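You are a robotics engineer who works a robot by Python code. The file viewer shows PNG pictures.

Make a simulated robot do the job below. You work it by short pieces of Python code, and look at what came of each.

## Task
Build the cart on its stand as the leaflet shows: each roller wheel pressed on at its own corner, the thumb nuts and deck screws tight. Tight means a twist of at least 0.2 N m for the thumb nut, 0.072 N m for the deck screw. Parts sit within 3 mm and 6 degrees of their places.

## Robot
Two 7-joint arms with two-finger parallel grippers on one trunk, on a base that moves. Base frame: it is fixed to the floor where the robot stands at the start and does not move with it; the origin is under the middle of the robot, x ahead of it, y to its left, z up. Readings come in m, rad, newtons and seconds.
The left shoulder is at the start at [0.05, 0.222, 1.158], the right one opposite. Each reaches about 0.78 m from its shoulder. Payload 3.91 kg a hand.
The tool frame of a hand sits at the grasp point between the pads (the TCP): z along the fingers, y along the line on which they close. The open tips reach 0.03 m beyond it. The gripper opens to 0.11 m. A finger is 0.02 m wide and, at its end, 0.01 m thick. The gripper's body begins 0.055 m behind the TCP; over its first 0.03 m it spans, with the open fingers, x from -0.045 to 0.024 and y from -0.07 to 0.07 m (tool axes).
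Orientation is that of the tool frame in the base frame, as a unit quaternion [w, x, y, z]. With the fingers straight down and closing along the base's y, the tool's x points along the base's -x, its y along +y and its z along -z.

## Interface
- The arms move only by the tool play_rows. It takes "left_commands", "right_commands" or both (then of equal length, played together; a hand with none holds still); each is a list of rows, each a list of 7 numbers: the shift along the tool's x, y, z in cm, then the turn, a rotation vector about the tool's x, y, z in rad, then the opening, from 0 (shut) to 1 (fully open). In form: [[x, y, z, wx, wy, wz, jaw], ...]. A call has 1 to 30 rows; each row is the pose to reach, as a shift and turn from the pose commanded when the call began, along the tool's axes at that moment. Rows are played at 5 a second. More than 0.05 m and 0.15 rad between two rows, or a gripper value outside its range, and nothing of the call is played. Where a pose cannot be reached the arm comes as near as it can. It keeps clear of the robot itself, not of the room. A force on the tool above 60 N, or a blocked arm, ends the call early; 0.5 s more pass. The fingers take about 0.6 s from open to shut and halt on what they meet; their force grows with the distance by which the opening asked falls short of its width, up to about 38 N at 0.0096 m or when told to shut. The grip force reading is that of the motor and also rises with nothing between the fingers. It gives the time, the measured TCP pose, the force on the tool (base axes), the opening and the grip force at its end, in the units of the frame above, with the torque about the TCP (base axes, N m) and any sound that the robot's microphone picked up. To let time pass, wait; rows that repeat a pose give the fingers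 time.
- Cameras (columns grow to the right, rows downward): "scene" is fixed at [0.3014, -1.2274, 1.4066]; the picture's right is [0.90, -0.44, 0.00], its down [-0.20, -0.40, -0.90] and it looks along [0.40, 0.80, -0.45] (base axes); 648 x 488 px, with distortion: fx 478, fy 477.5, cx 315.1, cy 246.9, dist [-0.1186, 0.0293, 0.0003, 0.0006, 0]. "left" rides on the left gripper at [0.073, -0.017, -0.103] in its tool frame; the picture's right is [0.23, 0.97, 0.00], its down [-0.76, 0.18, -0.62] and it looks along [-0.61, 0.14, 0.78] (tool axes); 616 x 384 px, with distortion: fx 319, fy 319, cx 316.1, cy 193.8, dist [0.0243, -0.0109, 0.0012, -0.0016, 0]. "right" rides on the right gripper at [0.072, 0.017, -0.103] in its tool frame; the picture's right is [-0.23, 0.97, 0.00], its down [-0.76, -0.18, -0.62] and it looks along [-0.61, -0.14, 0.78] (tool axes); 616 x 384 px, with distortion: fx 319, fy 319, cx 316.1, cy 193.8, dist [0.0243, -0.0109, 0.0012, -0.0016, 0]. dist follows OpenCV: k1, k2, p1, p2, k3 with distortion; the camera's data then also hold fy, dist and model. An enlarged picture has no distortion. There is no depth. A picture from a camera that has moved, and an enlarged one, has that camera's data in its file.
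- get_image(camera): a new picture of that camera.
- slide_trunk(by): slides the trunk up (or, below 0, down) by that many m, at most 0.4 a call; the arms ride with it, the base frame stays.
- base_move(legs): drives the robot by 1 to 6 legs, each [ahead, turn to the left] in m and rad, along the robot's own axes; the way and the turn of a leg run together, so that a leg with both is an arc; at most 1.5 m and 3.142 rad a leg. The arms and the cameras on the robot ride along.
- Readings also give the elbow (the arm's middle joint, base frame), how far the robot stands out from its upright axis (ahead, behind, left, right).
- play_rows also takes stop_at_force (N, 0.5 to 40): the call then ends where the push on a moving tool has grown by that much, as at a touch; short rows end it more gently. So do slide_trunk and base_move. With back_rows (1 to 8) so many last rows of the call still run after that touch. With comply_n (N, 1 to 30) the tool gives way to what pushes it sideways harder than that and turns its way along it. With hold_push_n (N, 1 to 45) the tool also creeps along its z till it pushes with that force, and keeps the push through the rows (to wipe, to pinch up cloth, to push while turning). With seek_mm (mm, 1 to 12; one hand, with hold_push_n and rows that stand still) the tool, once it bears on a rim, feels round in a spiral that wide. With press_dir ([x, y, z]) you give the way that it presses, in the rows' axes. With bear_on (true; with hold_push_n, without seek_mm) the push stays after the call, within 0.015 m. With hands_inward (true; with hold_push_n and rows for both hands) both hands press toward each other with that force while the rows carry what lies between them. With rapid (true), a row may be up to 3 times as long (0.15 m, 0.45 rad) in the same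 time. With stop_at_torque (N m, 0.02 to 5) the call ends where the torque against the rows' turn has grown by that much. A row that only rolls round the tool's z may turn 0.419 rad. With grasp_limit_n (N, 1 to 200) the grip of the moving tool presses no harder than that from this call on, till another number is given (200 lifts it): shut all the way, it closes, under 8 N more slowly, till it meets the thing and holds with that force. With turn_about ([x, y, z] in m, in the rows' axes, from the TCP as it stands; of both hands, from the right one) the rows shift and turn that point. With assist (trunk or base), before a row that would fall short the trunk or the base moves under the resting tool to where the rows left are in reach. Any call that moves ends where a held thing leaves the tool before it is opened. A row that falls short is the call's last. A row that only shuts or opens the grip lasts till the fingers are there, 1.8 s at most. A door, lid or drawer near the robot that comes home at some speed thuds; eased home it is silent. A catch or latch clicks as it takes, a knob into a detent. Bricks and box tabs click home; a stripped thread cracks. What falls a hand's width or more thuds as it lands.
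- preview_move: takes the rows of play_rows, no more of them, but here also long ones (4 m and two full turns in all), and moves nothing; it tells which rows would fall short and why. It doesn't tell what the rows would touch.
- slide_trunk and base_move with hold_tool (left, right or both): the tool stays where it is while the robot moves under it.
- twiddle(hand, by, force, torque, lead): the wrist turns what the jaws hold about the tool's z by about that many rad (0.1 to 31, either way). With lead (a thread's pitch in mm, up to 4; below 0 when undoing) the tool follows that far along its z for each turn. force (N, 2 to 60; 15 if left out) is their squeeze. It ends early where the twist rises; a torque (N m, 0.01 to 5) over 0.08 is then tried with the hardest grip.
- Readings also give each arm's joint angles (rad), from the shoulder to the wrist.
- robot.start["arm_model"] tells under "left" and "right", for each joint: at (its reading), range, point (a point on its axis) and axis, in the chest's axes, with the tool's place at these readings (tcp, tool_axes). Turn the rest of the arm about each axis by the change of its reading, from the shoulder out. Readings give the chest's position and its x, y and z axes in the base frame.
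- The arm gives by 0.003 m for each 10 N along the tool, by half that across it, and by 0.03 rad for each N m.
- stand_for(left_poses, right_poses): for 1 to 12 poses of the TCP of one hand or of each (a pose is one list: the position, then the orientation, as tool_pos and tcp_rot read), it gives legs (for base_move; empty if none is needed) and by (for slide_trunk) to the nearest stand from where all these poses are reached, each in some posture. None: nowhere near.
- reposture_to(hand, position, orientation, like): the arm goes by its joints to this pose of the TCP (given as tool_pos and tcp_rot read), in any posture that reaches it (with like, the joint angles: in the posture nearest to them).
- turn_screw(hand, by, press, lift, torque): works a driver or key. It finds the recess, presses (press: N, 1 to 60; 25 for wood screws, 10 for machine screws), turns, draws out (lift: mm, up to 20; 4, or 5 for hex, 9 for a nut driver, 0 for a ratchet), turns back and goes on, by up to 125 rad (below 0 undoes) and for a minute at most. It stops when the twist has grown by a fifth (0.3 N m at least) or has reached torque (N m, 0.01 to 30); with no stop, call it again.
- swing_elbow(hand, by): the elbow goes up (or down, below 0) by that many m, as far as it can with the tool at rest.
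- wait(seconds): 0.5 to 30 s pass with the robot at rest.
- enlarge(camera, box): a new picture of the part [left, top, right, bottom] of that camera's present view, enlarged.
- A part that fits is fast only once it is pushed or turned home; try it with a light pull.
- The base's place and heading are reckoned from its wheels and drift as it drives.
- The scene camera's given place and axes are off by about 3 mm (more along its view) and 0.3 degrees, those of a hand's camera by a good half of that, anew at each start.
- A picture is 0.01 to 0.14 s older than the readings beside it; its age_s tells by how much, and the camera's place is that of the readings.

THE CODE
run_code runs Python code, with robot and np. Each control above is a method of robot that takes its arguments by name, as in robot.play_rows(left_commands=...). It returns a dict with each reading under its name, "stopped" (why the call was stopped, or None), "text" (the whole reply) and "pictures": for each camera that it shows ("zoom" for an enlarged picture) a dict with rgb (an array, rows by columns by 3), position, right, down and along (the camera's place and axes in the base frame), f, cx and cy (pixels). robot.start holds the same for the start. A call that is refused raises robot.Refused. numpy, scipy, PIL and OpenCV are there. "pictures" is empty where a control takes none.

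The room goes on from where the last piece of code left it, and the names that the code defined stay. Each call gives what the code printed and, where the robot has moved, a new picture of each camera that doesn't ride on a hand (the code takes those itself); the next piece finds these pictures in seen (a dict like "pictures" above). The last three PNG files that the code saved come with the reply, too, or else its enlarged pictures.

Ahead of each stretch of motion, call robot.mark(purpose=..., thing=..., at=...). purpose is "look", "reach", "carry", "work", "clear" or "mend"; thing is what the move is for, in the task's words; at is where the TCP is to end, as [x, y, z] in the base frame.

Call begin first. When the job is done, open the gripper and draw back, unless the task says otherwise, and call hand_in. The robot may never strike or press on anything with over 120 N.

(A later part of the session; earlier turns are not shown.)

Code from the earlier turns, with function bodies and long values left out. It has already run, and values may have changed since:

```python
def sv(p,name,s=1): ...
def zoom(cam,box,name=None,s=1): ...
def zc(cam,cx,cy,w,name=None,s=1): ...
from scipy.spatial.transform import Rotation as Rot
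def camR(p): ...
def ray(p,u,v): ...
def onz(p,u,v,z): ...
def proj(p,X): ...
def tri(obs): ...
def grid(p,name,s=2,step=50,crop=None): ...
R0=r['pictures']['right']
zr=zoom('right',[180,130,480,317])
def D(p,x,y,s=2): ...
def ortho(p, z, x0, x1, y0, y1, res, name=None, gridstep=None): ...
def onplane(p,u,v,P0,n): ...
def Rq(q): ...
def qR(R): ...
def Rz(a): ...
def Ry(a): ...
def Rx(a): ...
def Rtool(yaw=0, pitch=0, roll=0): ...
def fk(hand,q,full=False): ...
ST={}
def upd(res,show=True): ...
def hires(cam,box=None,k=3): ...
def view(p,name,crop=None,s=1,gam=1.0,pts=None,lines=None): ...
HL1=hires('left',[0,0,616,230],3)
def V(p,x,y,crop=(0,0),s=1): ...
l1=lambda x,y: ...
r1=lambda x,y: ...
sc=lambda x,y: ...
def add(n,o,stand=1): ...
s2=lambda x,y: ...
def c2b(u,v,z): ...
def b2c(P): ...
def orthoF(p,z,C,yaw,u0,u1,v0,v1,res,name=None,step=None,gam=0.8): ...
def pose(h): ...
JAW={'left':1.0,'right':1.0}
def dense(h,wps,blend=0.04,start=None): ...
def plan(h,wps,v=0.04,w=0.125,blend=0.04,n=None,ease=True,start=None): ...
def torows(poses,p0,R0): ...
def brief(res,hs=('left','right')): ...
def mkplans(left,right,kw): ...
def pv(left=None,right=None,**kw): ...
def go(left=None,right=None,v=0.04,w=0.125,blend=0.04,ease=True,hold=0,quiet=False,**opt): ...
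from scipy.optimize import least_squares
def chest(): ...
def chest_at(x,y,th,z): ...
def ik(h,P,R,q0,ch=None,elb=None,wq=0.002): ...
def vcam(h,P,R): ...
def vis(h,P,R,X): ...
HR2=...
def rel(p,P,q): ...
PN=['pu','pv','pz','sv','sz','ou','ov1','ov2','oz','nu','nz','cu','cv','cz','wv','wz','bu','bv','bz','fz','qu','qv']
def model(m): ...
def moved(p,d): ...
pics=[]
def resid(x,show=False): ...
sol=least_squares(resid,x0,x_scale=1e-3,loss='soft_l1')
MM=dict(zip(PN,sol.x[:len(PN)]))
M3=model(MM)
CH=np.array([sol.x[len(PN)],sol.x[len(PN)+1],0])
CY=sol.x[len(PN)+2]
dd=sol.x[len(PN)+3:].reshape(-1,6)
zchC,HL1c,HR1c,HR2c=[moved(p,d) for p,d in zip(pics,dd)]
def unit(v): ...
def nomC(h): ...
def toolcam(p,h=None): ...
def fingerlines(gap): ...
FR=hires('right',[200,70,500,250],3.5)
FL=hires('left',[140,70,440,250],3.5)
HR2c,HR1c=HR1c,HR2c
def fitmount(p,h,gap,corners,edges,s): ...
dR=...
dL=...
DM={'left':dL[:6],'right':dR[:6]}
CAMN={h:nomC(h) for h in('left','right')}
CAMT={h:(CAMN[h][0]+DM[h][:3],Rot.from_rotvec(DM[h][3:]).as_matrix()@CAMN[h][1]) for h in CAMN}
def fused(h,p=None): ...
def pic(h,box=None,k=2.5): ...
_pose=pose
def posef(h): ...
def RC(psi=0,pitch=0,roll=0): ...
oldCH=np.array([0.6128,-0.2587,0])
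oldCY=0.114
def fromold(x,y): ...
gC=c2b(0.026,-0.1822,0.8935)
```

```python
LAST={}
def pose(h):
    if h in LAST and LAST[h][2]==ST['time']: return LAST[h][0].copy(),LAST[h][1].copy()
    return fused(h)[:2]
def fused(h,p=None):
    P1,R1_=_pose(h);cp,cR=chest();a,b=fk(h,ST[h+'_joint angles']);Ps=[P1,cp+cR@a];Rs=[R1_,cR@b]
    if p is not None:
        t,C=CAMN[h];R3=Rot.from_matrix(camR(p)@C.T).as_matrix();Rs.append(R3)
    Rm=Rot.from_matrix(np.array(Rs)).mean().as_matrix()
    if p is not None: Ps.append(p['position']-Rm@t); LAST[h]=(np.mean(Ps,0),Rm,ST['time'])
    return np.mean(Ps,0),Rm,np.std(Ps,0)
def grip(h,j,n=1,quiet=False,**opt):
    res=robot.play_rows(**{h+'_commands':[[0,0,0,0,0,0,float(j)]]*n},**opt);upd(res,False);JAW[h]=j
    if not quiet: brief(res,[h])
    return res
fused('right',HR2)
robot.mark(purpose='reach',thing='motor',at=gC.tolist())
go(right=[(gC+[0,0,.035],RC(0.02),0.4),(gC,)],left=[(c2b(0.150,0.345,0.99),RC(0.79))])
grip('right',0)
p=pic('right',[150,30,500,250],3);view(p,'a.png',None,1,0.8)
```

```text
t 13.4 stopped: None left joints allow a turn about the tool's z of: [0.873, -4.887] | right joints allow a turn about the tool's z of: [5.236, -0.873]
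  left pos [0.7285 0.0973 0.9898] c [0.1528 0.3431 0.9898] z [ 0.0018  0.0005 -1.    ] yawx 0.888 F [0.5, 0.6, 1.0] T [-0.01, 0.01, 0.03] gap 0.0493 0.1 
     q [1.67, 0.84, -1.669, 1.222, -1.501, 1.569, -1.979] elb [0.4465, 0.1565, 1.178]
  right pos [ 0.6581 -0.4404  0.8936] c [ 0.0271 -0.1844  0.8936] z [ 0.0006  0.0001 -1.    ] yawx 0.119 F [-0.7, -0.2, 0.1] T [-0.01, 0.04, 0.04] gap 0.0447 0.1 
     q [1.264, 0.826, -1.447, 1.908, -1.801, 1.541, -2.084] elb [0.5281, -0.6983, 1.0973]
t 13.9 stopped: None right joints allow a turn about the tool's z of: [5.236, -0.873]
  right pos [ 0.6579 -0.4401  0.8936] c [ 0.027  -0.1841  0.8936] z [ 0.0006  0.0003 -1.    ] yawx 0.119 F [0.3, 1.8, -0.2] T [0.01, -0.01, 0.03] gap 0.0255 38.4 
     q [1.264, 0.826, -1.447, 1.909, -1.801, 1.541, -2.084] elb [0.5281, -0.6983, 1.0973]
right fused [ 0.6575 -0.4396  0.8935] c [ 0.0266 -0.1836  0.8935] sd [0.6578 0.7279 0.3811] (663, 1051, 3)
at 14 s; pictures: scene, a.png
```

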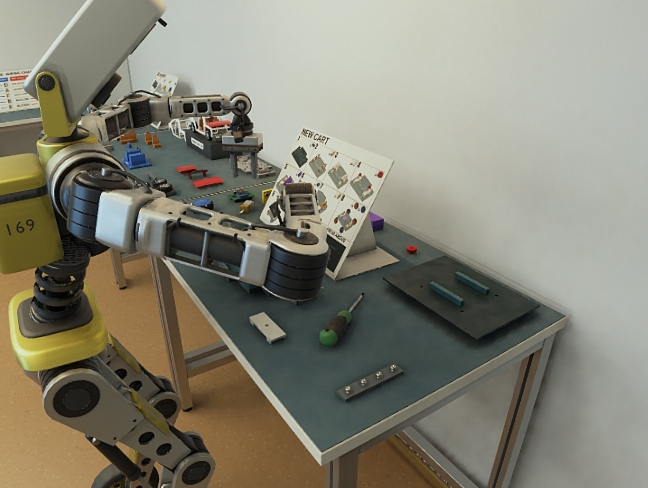

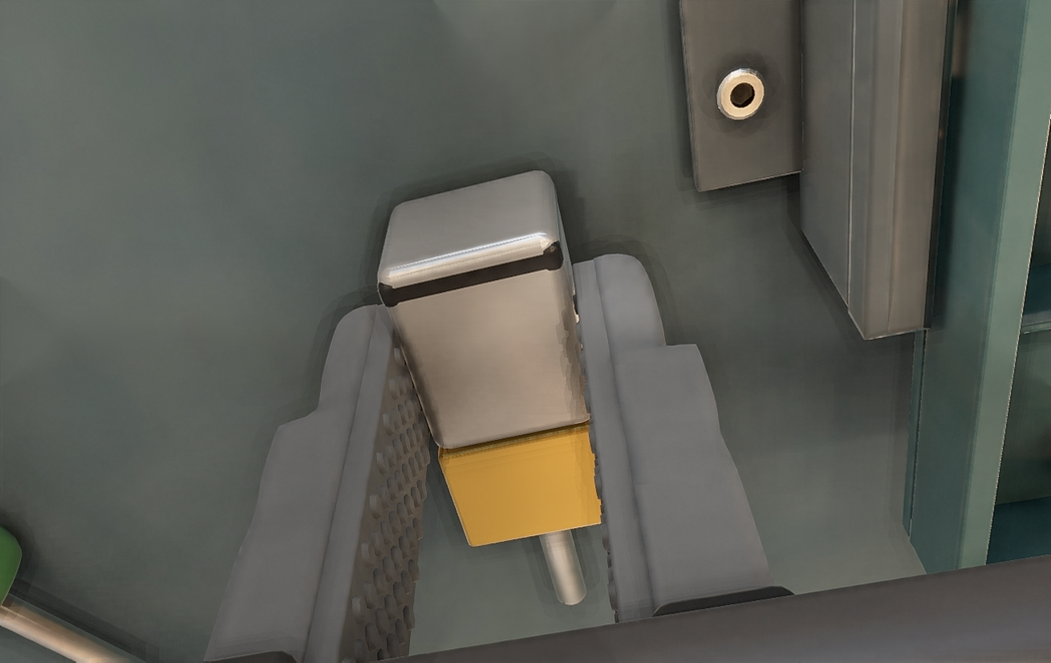

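```python
def intool(p,X): return p['R'].T@(np.array(X)-p['P'])
for xy in[(470,546),(601,524),(440,455),(590,426)]: print(intool(p,onz(p,*xy,0.877)))
robot.mark(purpose='carry',thing='motor',at=c2b(0.029,-0.0877,0.9245).tolist())
P,R=pose('right')
go(right=[(P+[0,0,.066],),(c2b(0.029,-0.0877,0.953),RC(0))],v=0.03,blend=0.025)
p=pic('right',[120,0,560,250],3);view(p,'a.png',None,1,0.7)
pl=pic('left',[150,0,480,230],2.5);view(pl,'b.png',None,1,0.8)
```

```text
[-0.0298 -0.0117  0.0165]
[-0.03    0.0103  0.0165]
[-0.0106 -0.0116  0.0165]
[-0.0104  0.0118  0.0165]
t 15.8 stopped: None right joints allow a turn about the tool's z of: [4.887, -1.047]
  right pos [ 0.6492 -0.3435  0.953 ] c [ 0.0283 -0.0871  0.953 ] z [ 0.0033  0.0053 -1.    ] yawx 0.103 F [0.4, -0.2, -0.4] T [0.01, -0.01, -0.02] gap 0.0255 38.4 
     q [1.382, 0.536, -1.398, 1.841, -1.71, 1.681, -1.859] elb [0.5749, -0.6247, 1.1106]
right fused [ 0.6488 -0.3437  0.9532] c [ 0.0279 -0.0873  0.9532] sd [0.5296 0.9323 0.3238] (754, 1321, 3)
left fused [0.7279 0.0974 0.9903] c [0.1522 0.3432 0.9903] sd [1.1943 0.7943 0.6843] (577, 825, 3)
at 16 s; pictures: scene, a.png, b.png
```

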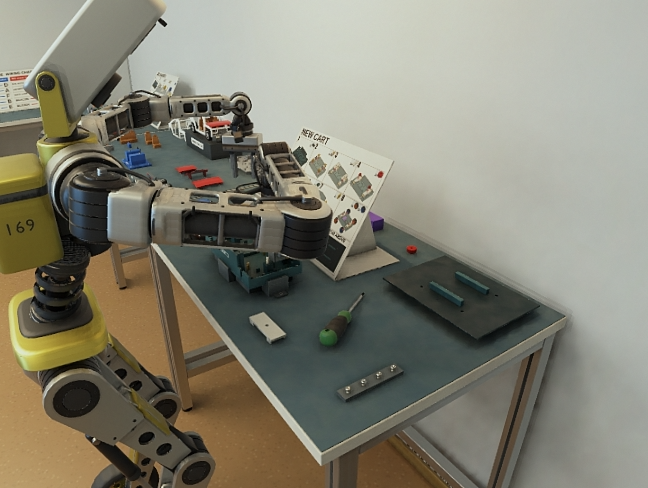

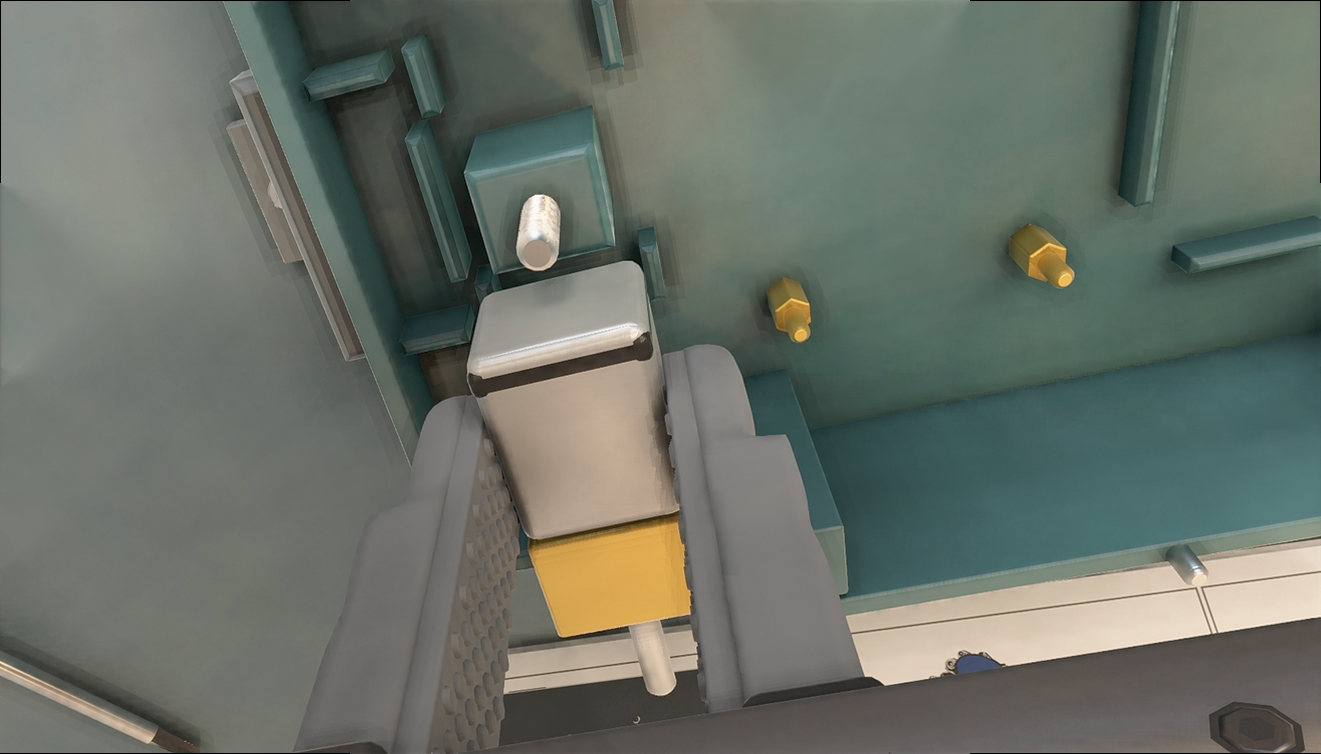

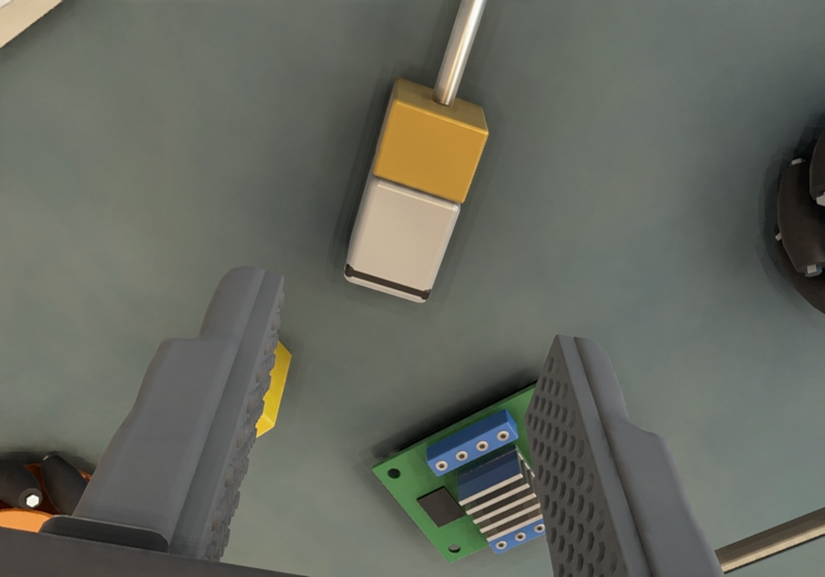

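```python
def fitchassis(p,pts,zs=0.002,yaws=0.004,M=None,show=True):
    M=M or M3
    def r(x):
        out=[]
        for n,xy in pts.items():
            X=Rz(CY+x[3])@(M[n] if isinstance(n,str) else np.array(n))+CH+x[:3]; out+=list((proj(p,X)[0]-xy)/(p['f']/1000*1.5))
        return np.array(out+[x[2]/zs,x[3]/yaws])
    so=least_squares(r,np.zeros(4),x_scale=1e-3);x=so.x
    if show: print('chassis offset (u,v,z) mm',Rz(-CY)@x[:3]*1000,'yaw %.4f'%x[3],'res',so.fun.round(1))
    return x
x=fitchassis(p,dict(studR=(539,253),soFR=(800,333),soFL=(1065,278),pinF=(1199,576),pboFR=(746,378),pbFR=(786,370)) if False else dict(studR=(539,253),soFR=(800,333),soFL=(1065,278),pinF=(1199,576),pbFR=(786,370)))
def cc(P,x): return Rz(-CY-x[3])@(np.array(P)-CH-x[:3])
print('TCP in chassis',cc(p['P'],x))
# block top corners and floor features
for z in(0.904,0.907):
    print(z,[cc(onz(p,*xy,z+x[2]),x) for xy in[(465,173),(597,141),(615,247),(494,275)]])
print('block foot',[cc(onz(p,*xy,0.8823+x[2]),x) for xy in[(478,137),(592,107)]],'wall foot',[cc(onz(p,*xy,0.8823+x[2]),x) for xy in[(815,430),(1310,337)]])
tc=toolcam(p)
for zt in(0.0165,0.019,0.021):
    print(zt,[onplane(tc,*xy,np.array([0,0,zt]),np.array([0,0,1.])) for xy in[(560,637),(690,615),(530,545),(468,376),(651,333)]])
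print('tip',onplane(tc,661,683,np.array([0,0,0]),np.array([0,1.,0])),'rear bottom',onplane(tc,482,296,np.array([0,-.0115,0]),np.array([0,1.,0])))
```

```text
chassis offset (u,v,z) mm [ 0.0662 -0.0309 -0.9711] yaw -0.0020 res [-0.3 -0.2  0.6  1.2  1.1  0.2 -0.1 -1.3 -1.4  0.4 -0.5 -0.5]
TCP in chassis [ 0.028  -0.0872  0.9542]
0.904 [array([-0.0078, -0.0978,  0.904 ]), array([-0.0077, -0.0773,  0.904 ]), array([ 0.0084, -0.078 ,  0.904 ]), array([ 0.0084, -0.098 ,  0.904 ])]
0.907 [array([-0.0085, -0.0973,  0.907 ]), array([-0.0084, -0.0772,  0.907 ]), array([ 0.0074, -0.0778,  0.907 ]), array([ 0.0074, -0.0975,  0.907 ])]
block foot [array([-0.0075, -0.0977,  0.8823]), array([-0.0077, -0.0779,  0.8823])] wall foot [array([ 0.0625, -0.0466,  0.8823]), array([0.0637, 0.0487, 0.8823])]
0.0165 [array([-0.0299, -0.0117,  0.0165]), array([-0.0301,  0.0102,  0.0165]), array([-0.0105, -0.0116,  0.0165]), array([ 0.0189, -0.0123,  0.0165]), array([0.0193, 0.013 , 0.0165])]
0.019 [array([-0.0321, -0.0123,  0.019 ]), array([-0.0322,  0.01  ,  0.019 ]), array([-0.0122, -0.0122,  0.019 ]), array([ 0.0177, -0.0129,  0.019 ]), array([0.0182, 0.0129, 0.019 ])]
0.021 [array([-0.0338, -0.0127,  0.021 ]), array([-0.0339,  0.0099,  0.021 ]), array([-0.0136, -0.0126,  0.021 ]), array([ 0.0168, -0.0134,  0.021 ]), array([0.0173, 0.0129, 0.021 ])]
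tip [-0.0674  0.      0.0401] rear bottom [ 0.0214 -0.0115  0.0378]
at 16 s; pictures: none, as the robot has not moved
```

```python
def cb(x,u,v,z): return Rz(CY+x[3])@[u,v,z]+CH+x[:3]
r_=go(right=[(cb(x,0.030,-0.0877,0.950),RC(x[3])),(cb(x,0.030,-0.0877,0.9225),)],v=0.006,stop_at_force=5)
print(cc(pose('right')[0],x))
p=pic('right',[120,0,560,250],3);view(p,'a.png',None,1,0.7)
```

```text
t 17.9 stopped: stopped in row 7 (right hand): the force on the tool changed by as much as was asked; the commanded pose now lies on the row's line, as far along as the tool got right joints allow a turn about the tool's z of: [4.887, -1.047] | stopped in row 7 (right hand): the force on the tool changed by as much as was asked; the commanded pose now lies on the row's line, as far along as the tool got
  right pos [ 0.6512 -0.3448  0.9254] c [ 0.0301 -0.0886  0.9254] z [ 0.0011 -0.0043 -1.    ] yawx 0.106 F [-0.5, -0.8, 0.4] T [0.03, 0.0, -0.05] gap 0.0252 38.4 
     q [1.339, 0.532, -1.435, 1.817, -1.763, 1.639, -1.878] elb [0.5719, -0.6247, 1.1005]
[ 0.0302 -0.0885  0.9264]
right fused [ 0.6509 -0.3445  0.9253] c [ 0.0299 -0.0883  0.9253] sd [0.8482 0.5462 0.2036] (754, 1321, 3)
at 18 s; pictures: scene, a.png
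```

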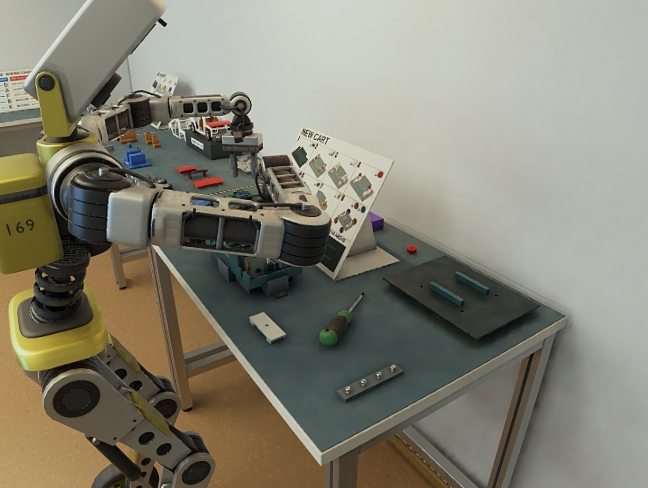

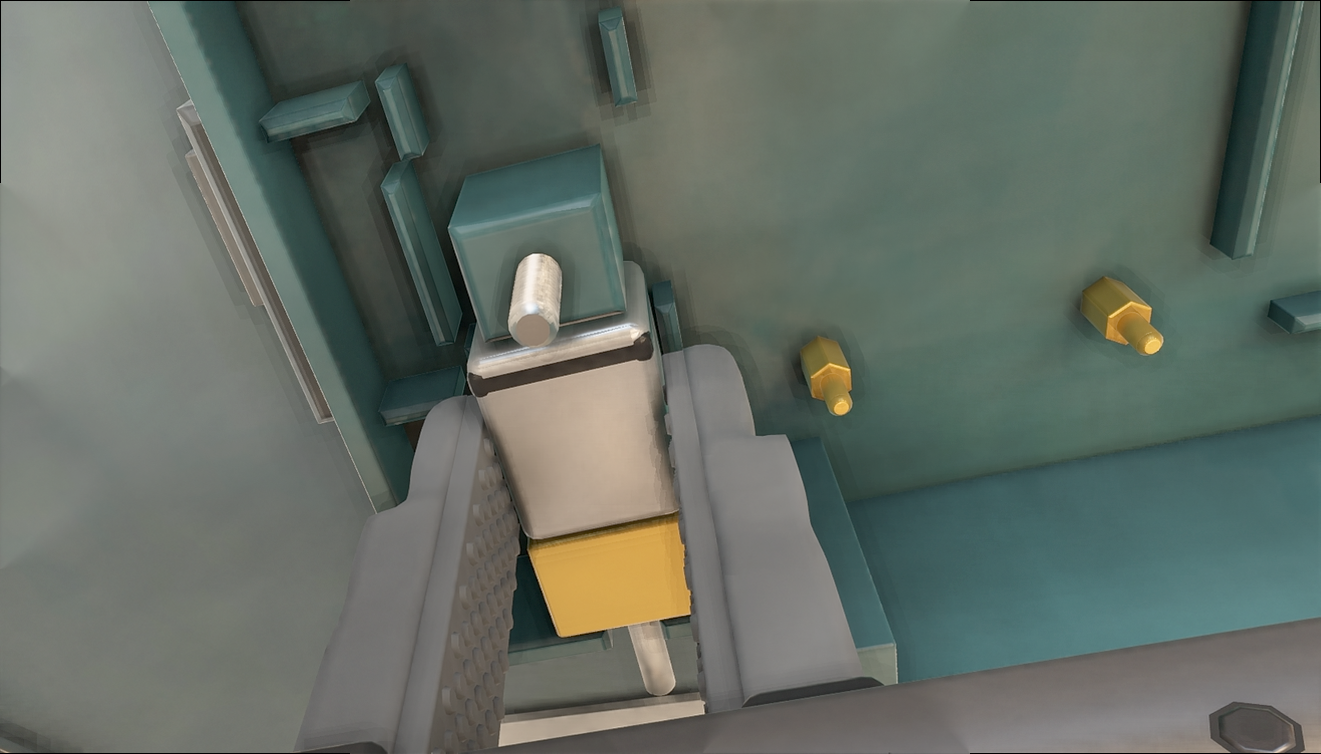

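```python
def motorpose(p,g1,g2,r1_,r2_,z=0.876):
    f=(onz(p,*g1,z)+onz(p,*g2,z))/2; r=(onz(p,*r1_,z)+onz(p,*r2_,z))/2; d=unit(f-r)
    print('front',b2c(f),'ring',b2c(r),'len',np.linalg.norm(f-r),'w',np.linalg.norm(onz(p,*g1,z)-onz(p,*g2,z)),np.linalg.norm(onz(p,*r1_,z)-onz(p,*r2_,z)),'head',np.arctan2(d[1],d[0])-CY)
    return f,d
fB,dB=motorpose(pl,(391,97),(489,132),(345,269),(431,295))
gB=fB-dB*0.0315; gB[2]=0.8935; yB=np.arctan2(-dB[1],-dB[0]); print(b2c(gB),yB)
clR=onz(*D(R0 if False else zr,150,362),0.858); print(clR,b2c(clR))
for xy in[(92,334),(240,290),(286,362),(70,424)]: print(b2c(onz(*D(zr,*xy),0.858)))
Sx=robot.get_image(camera='scene')['pictures']['scene']
zp=zoom('scene',[0,180,300,406]);grid(zp,'a.png',1.8)
```

```text
front [0.1356 0.3291 0.876 ] ring [0.1716 0.36   0.876 ] len 0.04740827502941968 w 0.026370135307221584 0.025955818647627926 head -2.432489397719727
[0.1596 0.3497 0.8935] 0.8128427016070564
[ 0.5542 -0.5071  0.858 ] [-0.0831 -0.24    0.858 ]
[-0.1016 -0.2525  0.858 ]
[-0.1025 -0.1939  0.858 ]
[-0.067 -0.194  0.858]
[-0.0653 -0.2842  0.858 ]
at 18 s; pictures: a.png
```

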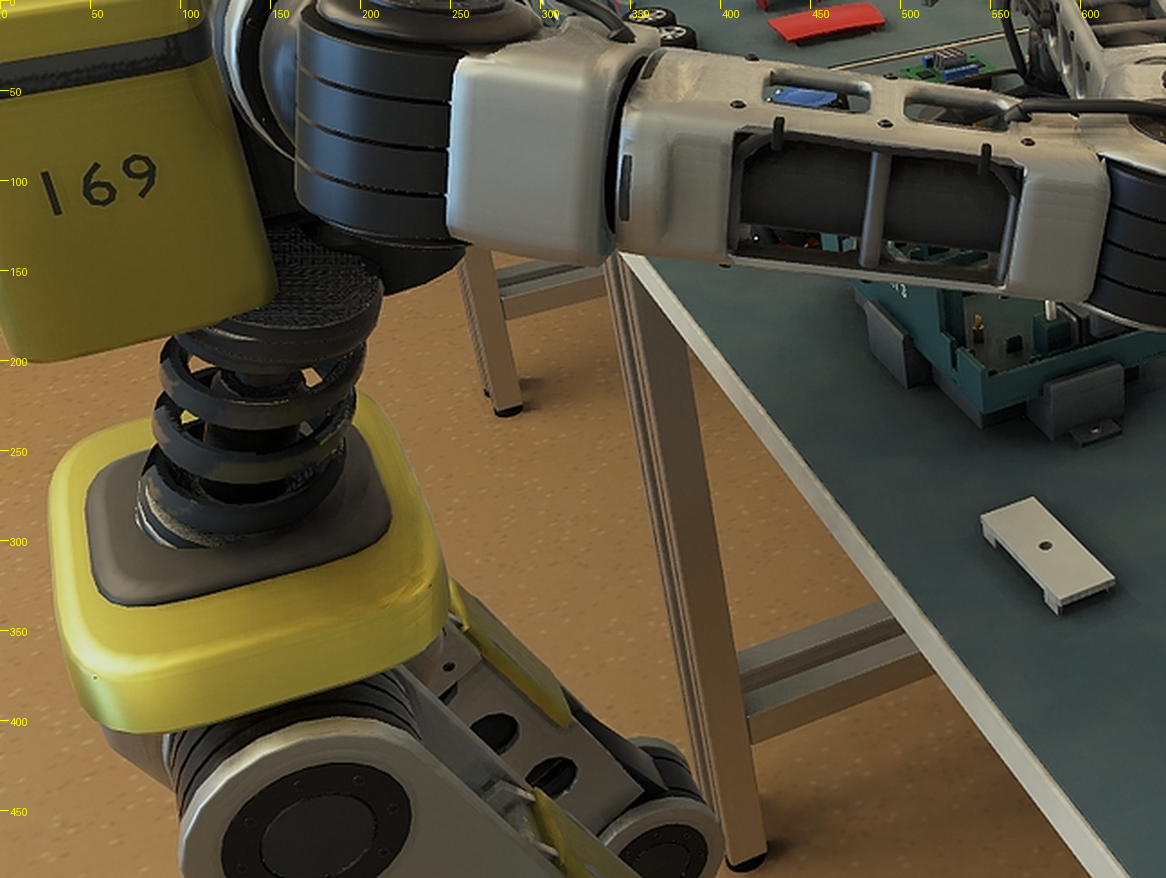

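```python
for z in(0.78,0.80,0.82,0.84):
    f=lambda x,y:(Rz(-0.105)@(onz(*D(zp,x,y,1.8),z)-[0.2286,-0.2994,0]))[:2].round(3)
    print(z,'plate',f(100,600),f(392,535),f(352,425),f(90,470),'shell',f(95,690),f(445,600),f(365,395),f(50,470))
robot.mark(purpose='clear',thing='motor',at=c2b(0.03,-0.088,0.99).tolist())
grip('right',0.30,quiet=True)
P,R=pose('right')
robot.mark(purpose='reach',thing='motor',at=gB.tolist())
go(right=[(P+[0,0,.06],),(c2b(-0.084,-0.235,0.98),RC(-np.pi/2),0.5)],left=[(gB+[0,0,.04],Rtool(yB),0.4),(gB,)],blend=0.025)
grip('left',0)
pl=pic('left',[120,20,480,250],3);view(pl,'a.png',None,1,0.8)
```

```text
0.78 plate [-0.138  0.106] [0.016 0.084] [0.015 0.235] [-0.137  0.267] shell [-0.144  0.017] [ 0.031 -0.002] [0.029 0.273] [-0.159  0.28 ]
0.8 plate [-0.135  0.073] [0.015 0.051] [0.014 0.198] [-0.134  0.228] shell [-0.141 -0.013] [ 0.029 -0.031] [0.028 0.234] [-0.155  0.242]
0.82 plate [-0.131  0.04 ] [0.013 0.019] [0.013 0.16 ] [-0.13  0.19] shell [-0.137 -0.044] [ 0.027 -0.061] [0.026 0.196] [-0.151  0.203]
0.84 plate [-0.128  0.007] [ 0.012 -0.013] [0.011 0.123] [-0.127  0.152] shell [-0.133 -0.074] [ 0.025 -0.091] [0.024 0.158] [-0.146  0.165]
t 22.3 stopped: None left joints allow a turn about the tool's z of: [0.873, -5.061] | right joints allow a turn about the tool's z of: [3.316, -2.618]
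  left pos [0.7343 0.1036 0.8939] c [0.1593 0.3488 0.8939] z [-0.001  -0.0019 -1.    ] yawx 0.814 F [-0.2, -0.3, -0.4] T [0.0, 0.03, -0.03] gap 0.0439 0.1 
     q [1.485, 0.798, -1.691, 1.124, -1.545, 1.382, -2.105] elb [0.4543, 0.1476, 1.1365]
  right pos [ 0.5515 -0.5023  0.9793] c [-0.0854 -0.235   0.9793] z [ 0.0027  0.0014 -1.    ] yawx -1.467 F [0.2, -0.3, 0.6] T [0.0, -0.03, -0.01] gap 0.0548 0.1 
     q [1.306, 1.196, -1.236, 2.4, -1.574, 1.7, -0.382] elb [0.4522, -0.7699, 1.1327]
t 22.9 stopped: None left joints allow a turn about the tool's z of: [0.873, -5.061]
  left pos [0.7341 0.1037 0.8939] c [0.159  0.3488 0.8939] z [-0.002  -0.0017 -1.    ] yawx 0.814 F [-0.2, 0.5, 0.2] T [0.0, -0.05, -0.02] gap 0.0252 38.2 
     q [1.485, 0.798, -1.691, 1.124, -1.545, 1.384, -2.105] elb [0.4543, 0.1476, 1.1365]
left fused [0.7335 0.104  0.8941] c [0.1584 0.3492 0.8941] sd [1.2172 0.4147 0.2579] (693, 1082, 3)
at 23 s; pictures: scene, a.png
```

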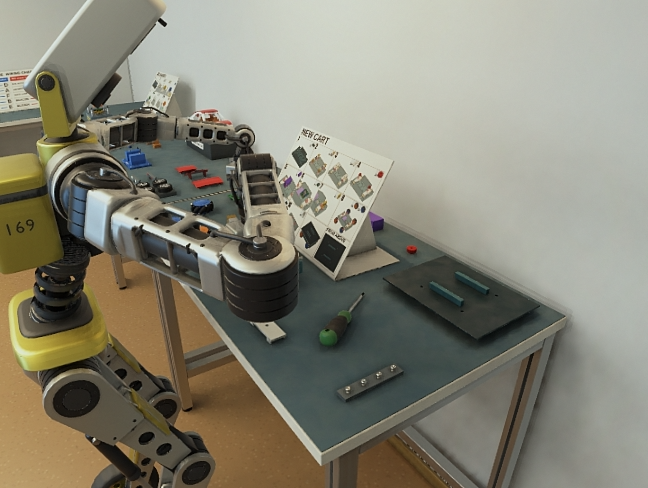

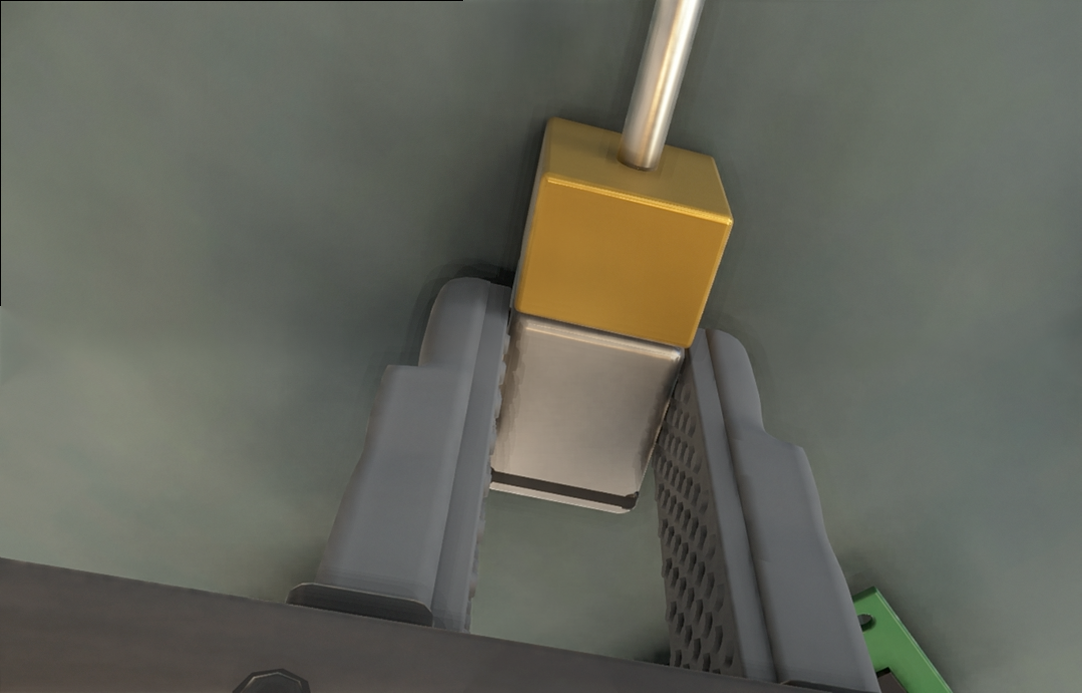

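```python
Z3=np.array([0,0,1.])
def inhand(p,xy,zt): return onplane(toolcam(p),*xy,np.array([0,0,zt]),Z3)
for zt in(0.017,0.018,0.019):
    a=[inhand(pl,xy,zt) for xy in[(545,177),(734,220),(512,311),(694,347),(637,495)]];print(zt,*a,np.linalg.norm(a[0]-a[1]))
robot.mark(purpose='carry',thing='motor',at=c2b(-0.030,0.0877,0.925).tolist())
P,R=pose('left')
go(left=[(P+[0,0,.09],),(c2b(0.0,0.16,0.98),RC(0.1)),(c2b(-0.0305,0.0877,0.955),RC(0))],v=0.04,blend=0.04)
pl=pic('left',[60,0,500,250],3);view(pl,'a.png',None,1,0.7)
```

```text
0.017 [ 0.0312 -0.0126  0.017 ] [0.0313 0.012  0.017 ] [ 0.0124 -0.0134  0.017 ] [0.0127 0.0123 0.017 ] [-0.014   0.0112  0.017 ] 0.02464553801690637
0.018 [ 0.0308 -0.0126  0.018 ] [0.0309 0.0122 0.018 ] [ 0.0119 -0.0134  0.018 ] [0.0122 0.0126 0.018 ] [-0.0148  0.0114  0.018 ] 0.024849943435934985
0.019 [ 0.0305 -0.0126  0.019 ] [0.0306 0.0125 0.019 ] [ 0.0114 -0.0134  0.019 ] [0.0117 0.0128 0.019 ] [-0.0155  0.0117  0.019 ] 0.025054348854963607
t 25.8 stopped: None left joints allow a turn about the tool's z of: [1.222, -4.538]
  left pos [ 0.5703 -0.1751  0.9543] c [-0.0327  0.0885  0.9543] z [ 0.0043  0.0037 -1.    ] yawx 0.102 F [0.6, -0.6, -0.9] T [-0.02, -0.05, 0.0] gap 0.0252 38.1 
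     q [1.63, 0.595, -1.681, 2.082, -1.571, 1.482, -1.66] elb [0.4946, 0.1012, 1.1695]
left fused [ 0.5699 -0.1746  0.9546] c [-0.0331  0.0891  0.9546] sd [0.5555 0.8156 0.7011] (753, 1320, 3)
at 26 s; pictures: scene, a.png
```

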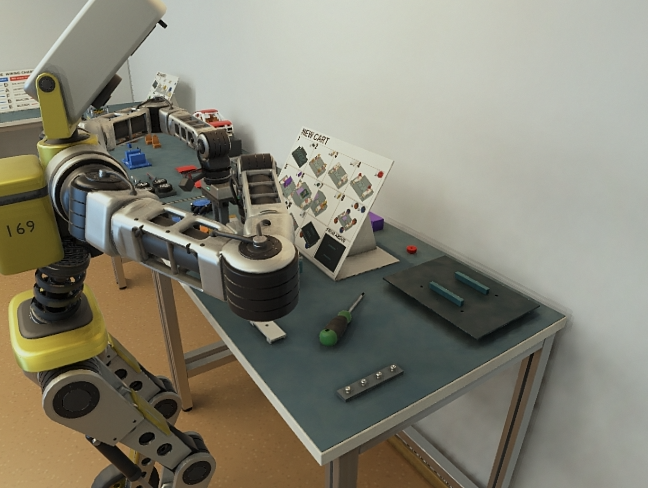

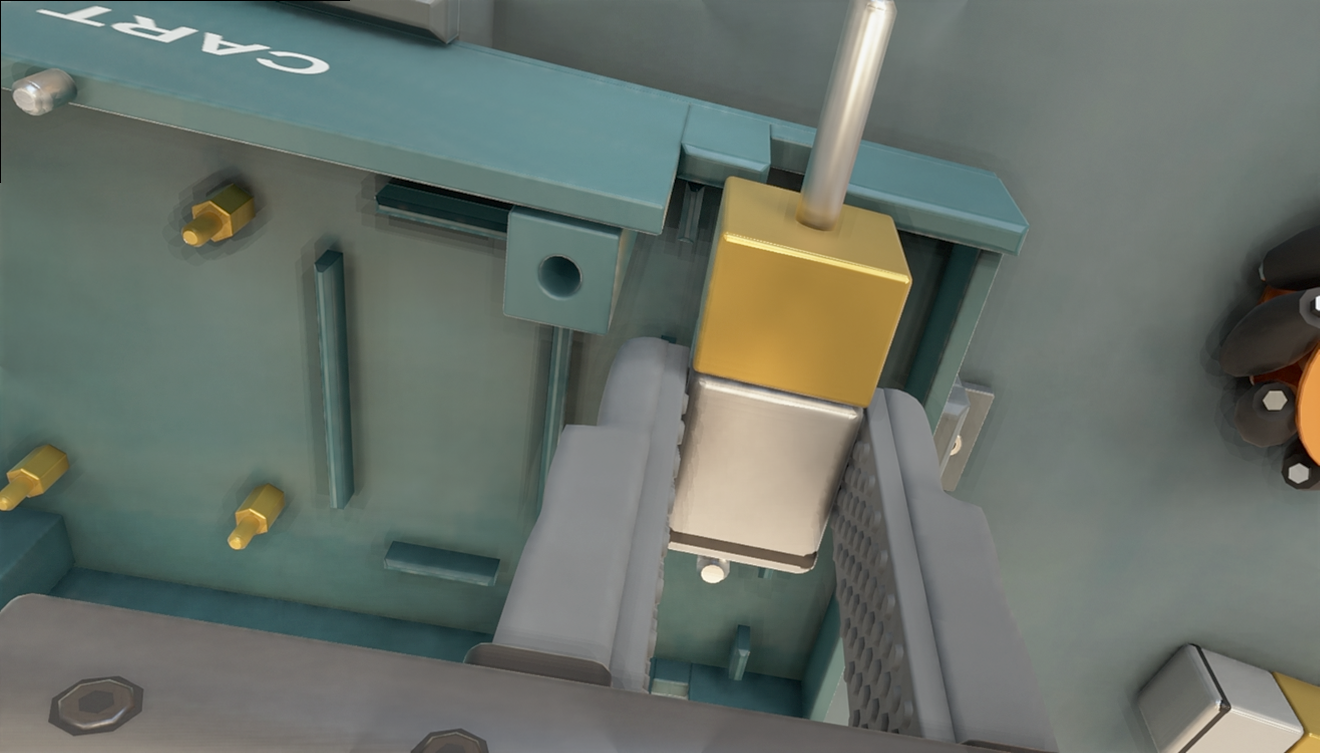

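```python
x=fitchassis(pl,dict(postNL=(560,275),pinN=(25,97),soNL=(190,236),soFL=(236,541),soFR=(4,503),studL=(713,573)))
print('TCP',cc(pl['P'],x)); print('wall',cc(onz(pl,1029,227,.9076+x[2]),x),cc(onz(pl,1015,255,.9076+x[2]),x),cc(onz(pl,767,183,.9076+x[2]),x),cc(onz(pl,676,176,.9076+x[2]),x))
tu=-(0.0612-0.0306)
r_=go(left=[(cb(x,tu,0.0879,0.950),RC(x[3])),(cb(x,tu,0.0879,0.9235),)],v=0.006,stop_at_force=5)
print(cc(pose('left')[0],x))
pl=pic('left',[60,0,500,250],3);view(pl,'a.png',None,1,0.7)
```

```text
chassis offset (u,v,z) mm [ 0.0201 -0.8595 -0.5202] yaw 0.0032 res [-0.1 -0.1  0.5 -0.1  1.2 -0.5  0.7  1.6 -1.9  0.5 -0.8 -0.8 -0.3  0.8]
TCP [-0.0328  0.0901  0.9551]
wall [-0.0653  0.1246  0.9076] [-0.0607  0.1241  0.9076] [-0.0628  0.0836  0.9076] [-0.0608  0.07    0.9076]
t 26.9 stopped: stopped in row 3 (left hand): the force on the tool changed by as much as was asked; the commanded pose now lies on the row's line, as far along as the tool got left joints allow a turn about the tool's z of: [1.222, -4.538] | stopped in row 3 (left hand): the force on the tool changed by as much as was asked; the commanded pose now lies on the row's line, as far along as the tool got
  left pos [ 0.5731 -0.1772  0.953 ] c [-0.0302  0.0862  0.953 ] z [-0.0003 -0.0047 -1.    ] yawx 0.100 F [0.8, 0.6, -1.5] T [-0.02, 0.02, 0.03] gap 0.0252 38.2 
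     q [1.621, 0.588, -1.677, 2.065, -1.569, 1.477, -1.672] elb [0.4959, 0.1024, 1.167]
[-0.0299  0.0871  0.9535]
left fused [ 0.5729 -0.1772  0.9531] c [-0.0304  0.0862  0.9531] sd [0.2846 0.7146 0.3975] (753, 1320, 3)
at 27 s; pictures: scene, a.png
```

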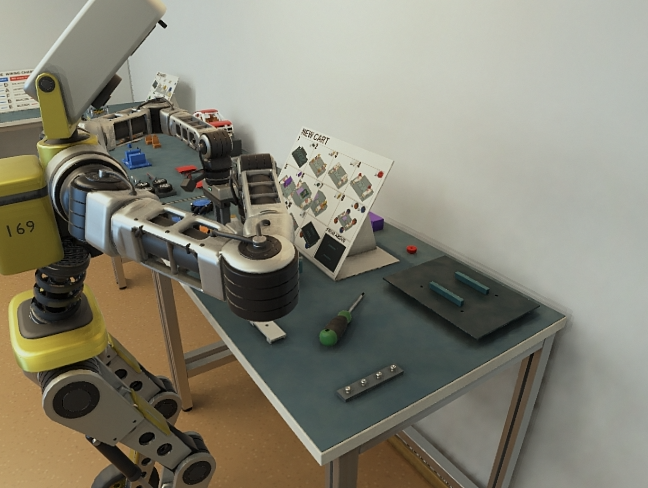

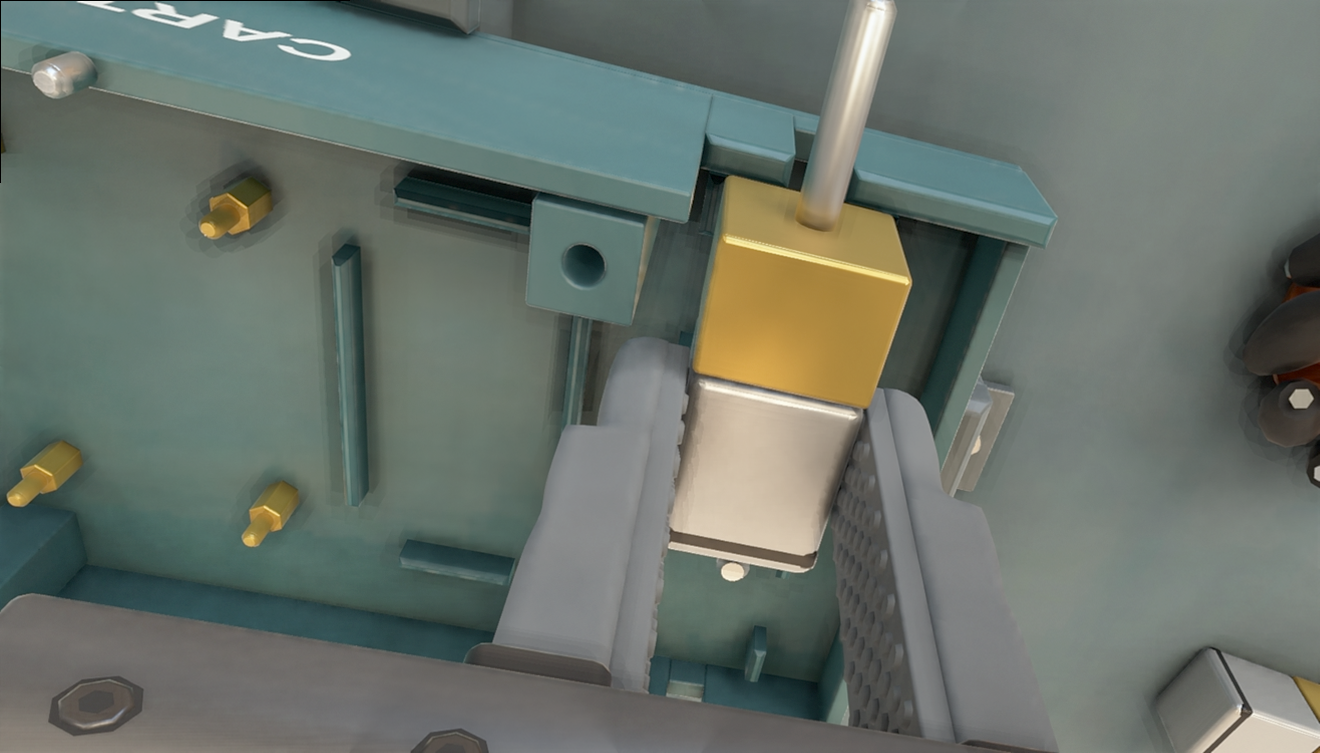

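```python
zz=pic('left',[250,30,400,220],5);view(zz,'a.png',None,1.0,0.7)
x2=fitchassis(pl,dict(postNL=(583,265),pinN=(47,78),soNL=(209,228),soFL=(251,539),soFR=(15,499),studL=(733,572)));print('TCP',cc(pl['P'],x2))
tc=toolcam(pl)
def r(v):
    xf,y,z,W=v;P=[[xf,y-W/2,z+W],[xf,y+W/2,z+W],[xf,y-W/2,z],[xf,y+W/2,z]]
    return np.append((proj(tc,P)-[(727,177),(893,216),(722,234),(913,278)]).ravel(),(W-0.026)/0.0001)
so=least_squares(r,[.03,0,.018,.026],x_scale=1e-3);print(so.x,so.fun.round(1))
```

```text
left fused [ 0.5729 -0.1772  0.9531] c [-0.0304  0.0862  0.9531] sd [0.2846 0.7146 0.3975] (951, 751, 3)
chassis offset (u,v,z) mm [-0.0463 -0.8922 -0.4261] yaw 0.0015 res [ 1.2 -0.4 -0.1  0.8  0.3 -0.6 -0.3  1.  -0.7  0.2 -0.9 -1.2 -0.2  0.4]
TCP [-0.0302  0.0871  0.9536]
[0.0295 0.0003 0.0224 0.026 ] [ 1.1 -1.1 -0.2 -0.4 -0.4  0.5 -0.4  0.9 -0. ]
at 27 s; pictures: a.png
```

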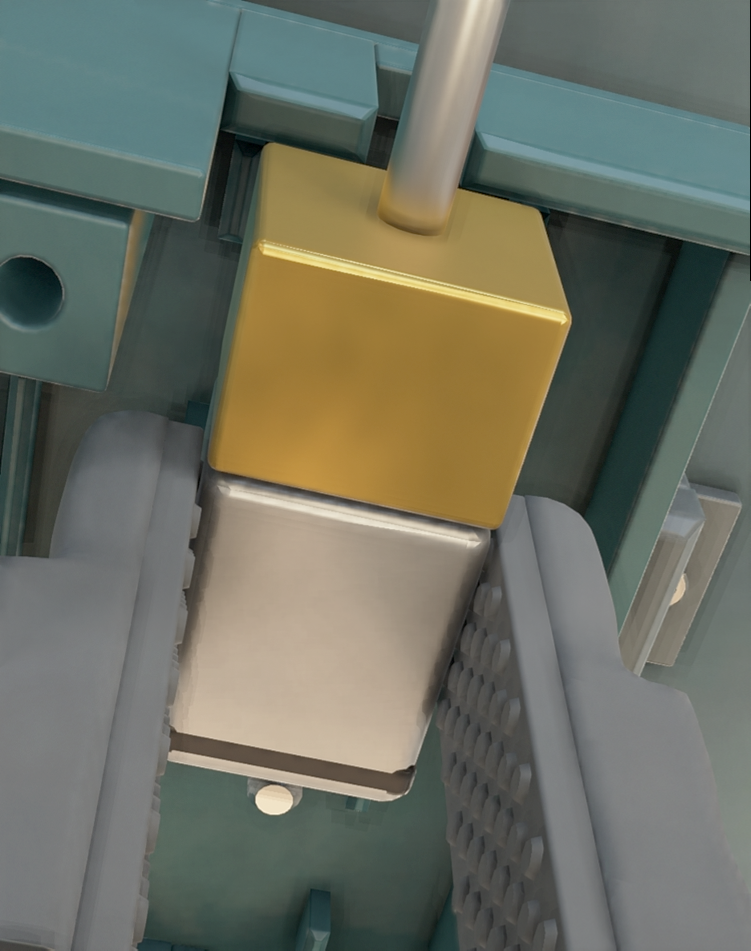

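```python
PICS=[]
_pic=pic
def pic(h,box=None,k=2.5):
    p=_pic(h,box,k);PICS.append(p);return p
for W,zt in((0.026,0.0224),(0.025,0.0176)):
    f=[cc(zz['P']+zz['R']@inhand(zz,xy,zt+W),x2) for xy in[(268,142),(540,206)]]
    rr=[cc(zz['P']+zz['R']@inhand(zz,xy,zt+0.001),x2) for xy in[(175,767),(395,801)]]
    print(W,'front',*f,'rear',*rr)
for z in(0.905,0.9076):
    print('wall inner',[cc(onz(zz,*xy,z+x2[2]),x2) for xy in[(222,131),(368,163),(465,190),(740,252)]])
print('slot',[cc(onz(zz,*xy,0.9076+x2[2]),x2) for xy in[(378,115),(480,137)]])
def tobase(x_,y_): 
    u,v=0.25-0.0003*y_,0.55-0.0003*x_;return proj(HL1,oldCH+Rz(oldCY)@[u,v,0.875])[0]
print(tri([(pl,1211,649),(HL1c,*tobase(1046,662))]),tri([(pl,1252,709),(HL1c,*tobase(1059,579))]))
```

```text
0.026 front [-0.06    0.0744  0.9053] [-0.06    0.1002  0.9052] rear [-0.0069  0.0766  0.9302] [-0.0076  0.0989  0.9301]
0.025 front [-0.0616  0.0743  0.9111] [-0.0616  0.0991  0.911 ] rear [-0.0105  0.0764  0.935 ] [-0.0112  0.0979  0.9349]
wall inner [array([-0.0599,  0.0701,  0.905 ]), array([-0.0602,  0.0837,  0.905 ]), array([-0.0598,  0.093 ,  0.905 ]), array([-0.0601,  0.12  ,  0.905 ])]
wall inner [array([-0.0606,  0.0702,  0.9076]), array([-0.0609,  0.0835,  0.9076]), array([-0.0605,  0.0927,  0.9076]), array([-0.0608,  0.1192,  0.9076])]
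slot [array([-0.0651,  0.0834,  0.9076]), array([-0.0653,  0.0927,  0.9076])]
(array([0.6506, 0.0024, 0.8307]), [4.6, 4.6]) (array([0.6669, 0.0061, 0.8429]), [9.28, 9.28])
at 27 s; pictures: none, as the robot has not moved
```

```python
def rel(h,d=(0,0,0),n=1,hold=0,dR=None,j=None,quiet=False,**opt):
    # d in chassis axes, metres; relative to the commanded pose
    P,R=pose(h); t=R.T@(Rz(CY)@np.array(d,float))*100; w=np.zeros(3) if dR is None else R.T@(Rz(CY)@np.array(dR,float))
    j=JAW[h] if j is None else j
    rows=[[float(a) for a in list(t*(i+1)/n)+list(w*(i+1)/n)+[j]] for i in range(n)];rows+=[rows[-1]]*hold
    res=robot.play_rows(**{h+'_commands':rows},**opt);upd(res,False);JAW[h]=j
    if not quiet: short(res,h)
    return res
def short(res,h):
    keys=('time','left_','right_','trunk travel','robot x','stands out','chest ','left joints allow','right joints allow')
    extra=[ln for ln in res['text'].split('\n') if not ln.startswith(keys)]
    P,R=pose(h);print('t',res.get('time'),' | '.join(extra));print('  ',h,'c',b2c(P),'z',Rz(-CY)@R[:,2],'F(uvz)',(Rz(-CY)@np.array(ST[h+'_ft_force'])).round(1),'T',(Rz(-CY)@np.array(ST[h+'_torque'])).round(3),'gap',ST[h+'_finger_gap'],ST[h+'_finger_force'],[ (k,v) for k,v in res.items() if 'mean' in k])
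def brief(res,hs=('left','right')):
    for h in hs:
        short(res,h) if h==hs[0] else short(dict(text='',time=''),h); print('      q',ST[h+'_joint angles'],'elb',b2c(ST[h+'_elbow']))
robot.mark(purpose='work',thing='motor',at=c2b(-0.030,0.0877,0.925).tolist())
r_=rel('left',(0,0,-0.002),1,hold=3);print(r_['text'])
```

```text
t 27.7 
   left c [-0.0291  0.0857  0.9508] z [-0.0017 -0.0057 -1.    ] F(uvz) [ 0.4 -0.  -1.3] T [ 0.    0.   -0.01] gap 0.0252 37.4 [('left_mean force', [0.29, 0.38, -1.35]), ('right_mean force', [-0.3, 0.19, -0.05])]
time: 27.7
left_tool_pos: [0.5741, -0.1773, 0.9502]
left_tcp_rot: [-0.001, -0.054, 0.999, -0.003]
left_ft_force: [0.4, 0.0, -1.3]
left_mean force: [0.29, 0.38, -1.35]
left_torque: [0.0, 0.0, -0.01]
left_finger_gap: 0.0252
left_finger_force: 37.4
left_joint angles: [1.618, 0.588, -1.681, 2.061, -1.574, 1.473, -1.665]
left_elbow: [0.4969, 0.101, 1.1686]
right_tool_pos: [0.551, -0.5018, 0.9791]
right_tcp_rot: [0.0, 0.669, 0.743, 0.002]
right_ft_force: [-0.2, 0.1, -0.2]
right_mean force: [-0.3, 0.19, -0.05]
right_torque: [0.03, 0.0, -0.02]
right_finger_gap: 0.0548
right_finger_force: 0.0
right_joint angles: [1.339, 1.197, -1.262, 2.398, -1.562, 1.695, -0.382]
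right_elbow: [0.4547, -0.7728, 1.1359]
left joints allow a turn about the tool's z of: [1.222, -4.538]
trunk travel left (down, up): [-0.399, 0.083]
robot x, y, heading: [0.2286, -0.2994, 0.105]
stands out: [0.402, 0.293, 0.43, 0.554]
chest position: [0.2286, -0.3008, 1.158]
chest axes: [[0.9946, 0.1041, -0.0001], [-0.1041, 0.9946, 0.0], [0.0001, 0.0, 1.0]]
at 28 s; pictures: scene
```

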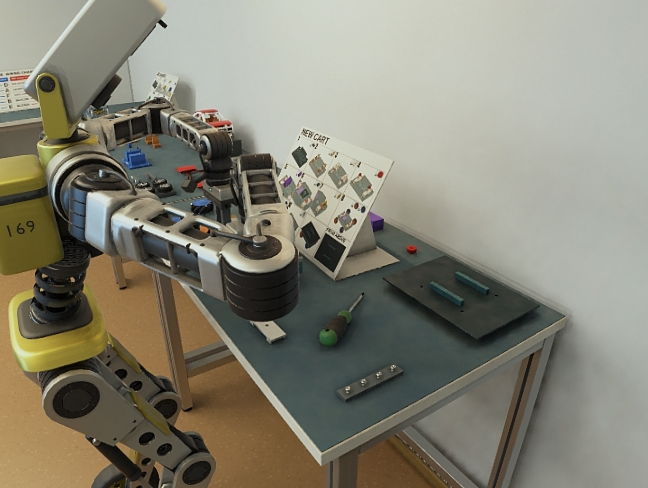

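```python
r_=rel('left',(0,0.0008,-0.027),10,stop_at_force=5)
pl=pic('left',[60,0,500,250],3);view(pl,'a.png',None,1,0.7)
```

```text
t 29.6 stopped in row 7 (left hand): the force on the tool changed by as much as was asked; the commanded pose now lies on the row's line, as far along as the tool got
   left c [-0.0283  0.0863  0.9372] z [-0.0013 -0.0052 -1.    ] F(uvz) [ 0.1 -0.4  0. ] T [-0.055 -0.045  0.02 ] gap 0.0252 38.0 []
left fused [ 0.5745 -0.1767  0.9374] c [-0.0288  0.0865  0.9374] sd [0.671  0.5431 0.2992] (753, 1320, 3)
at 30 s; pictures: scene, a.png
```

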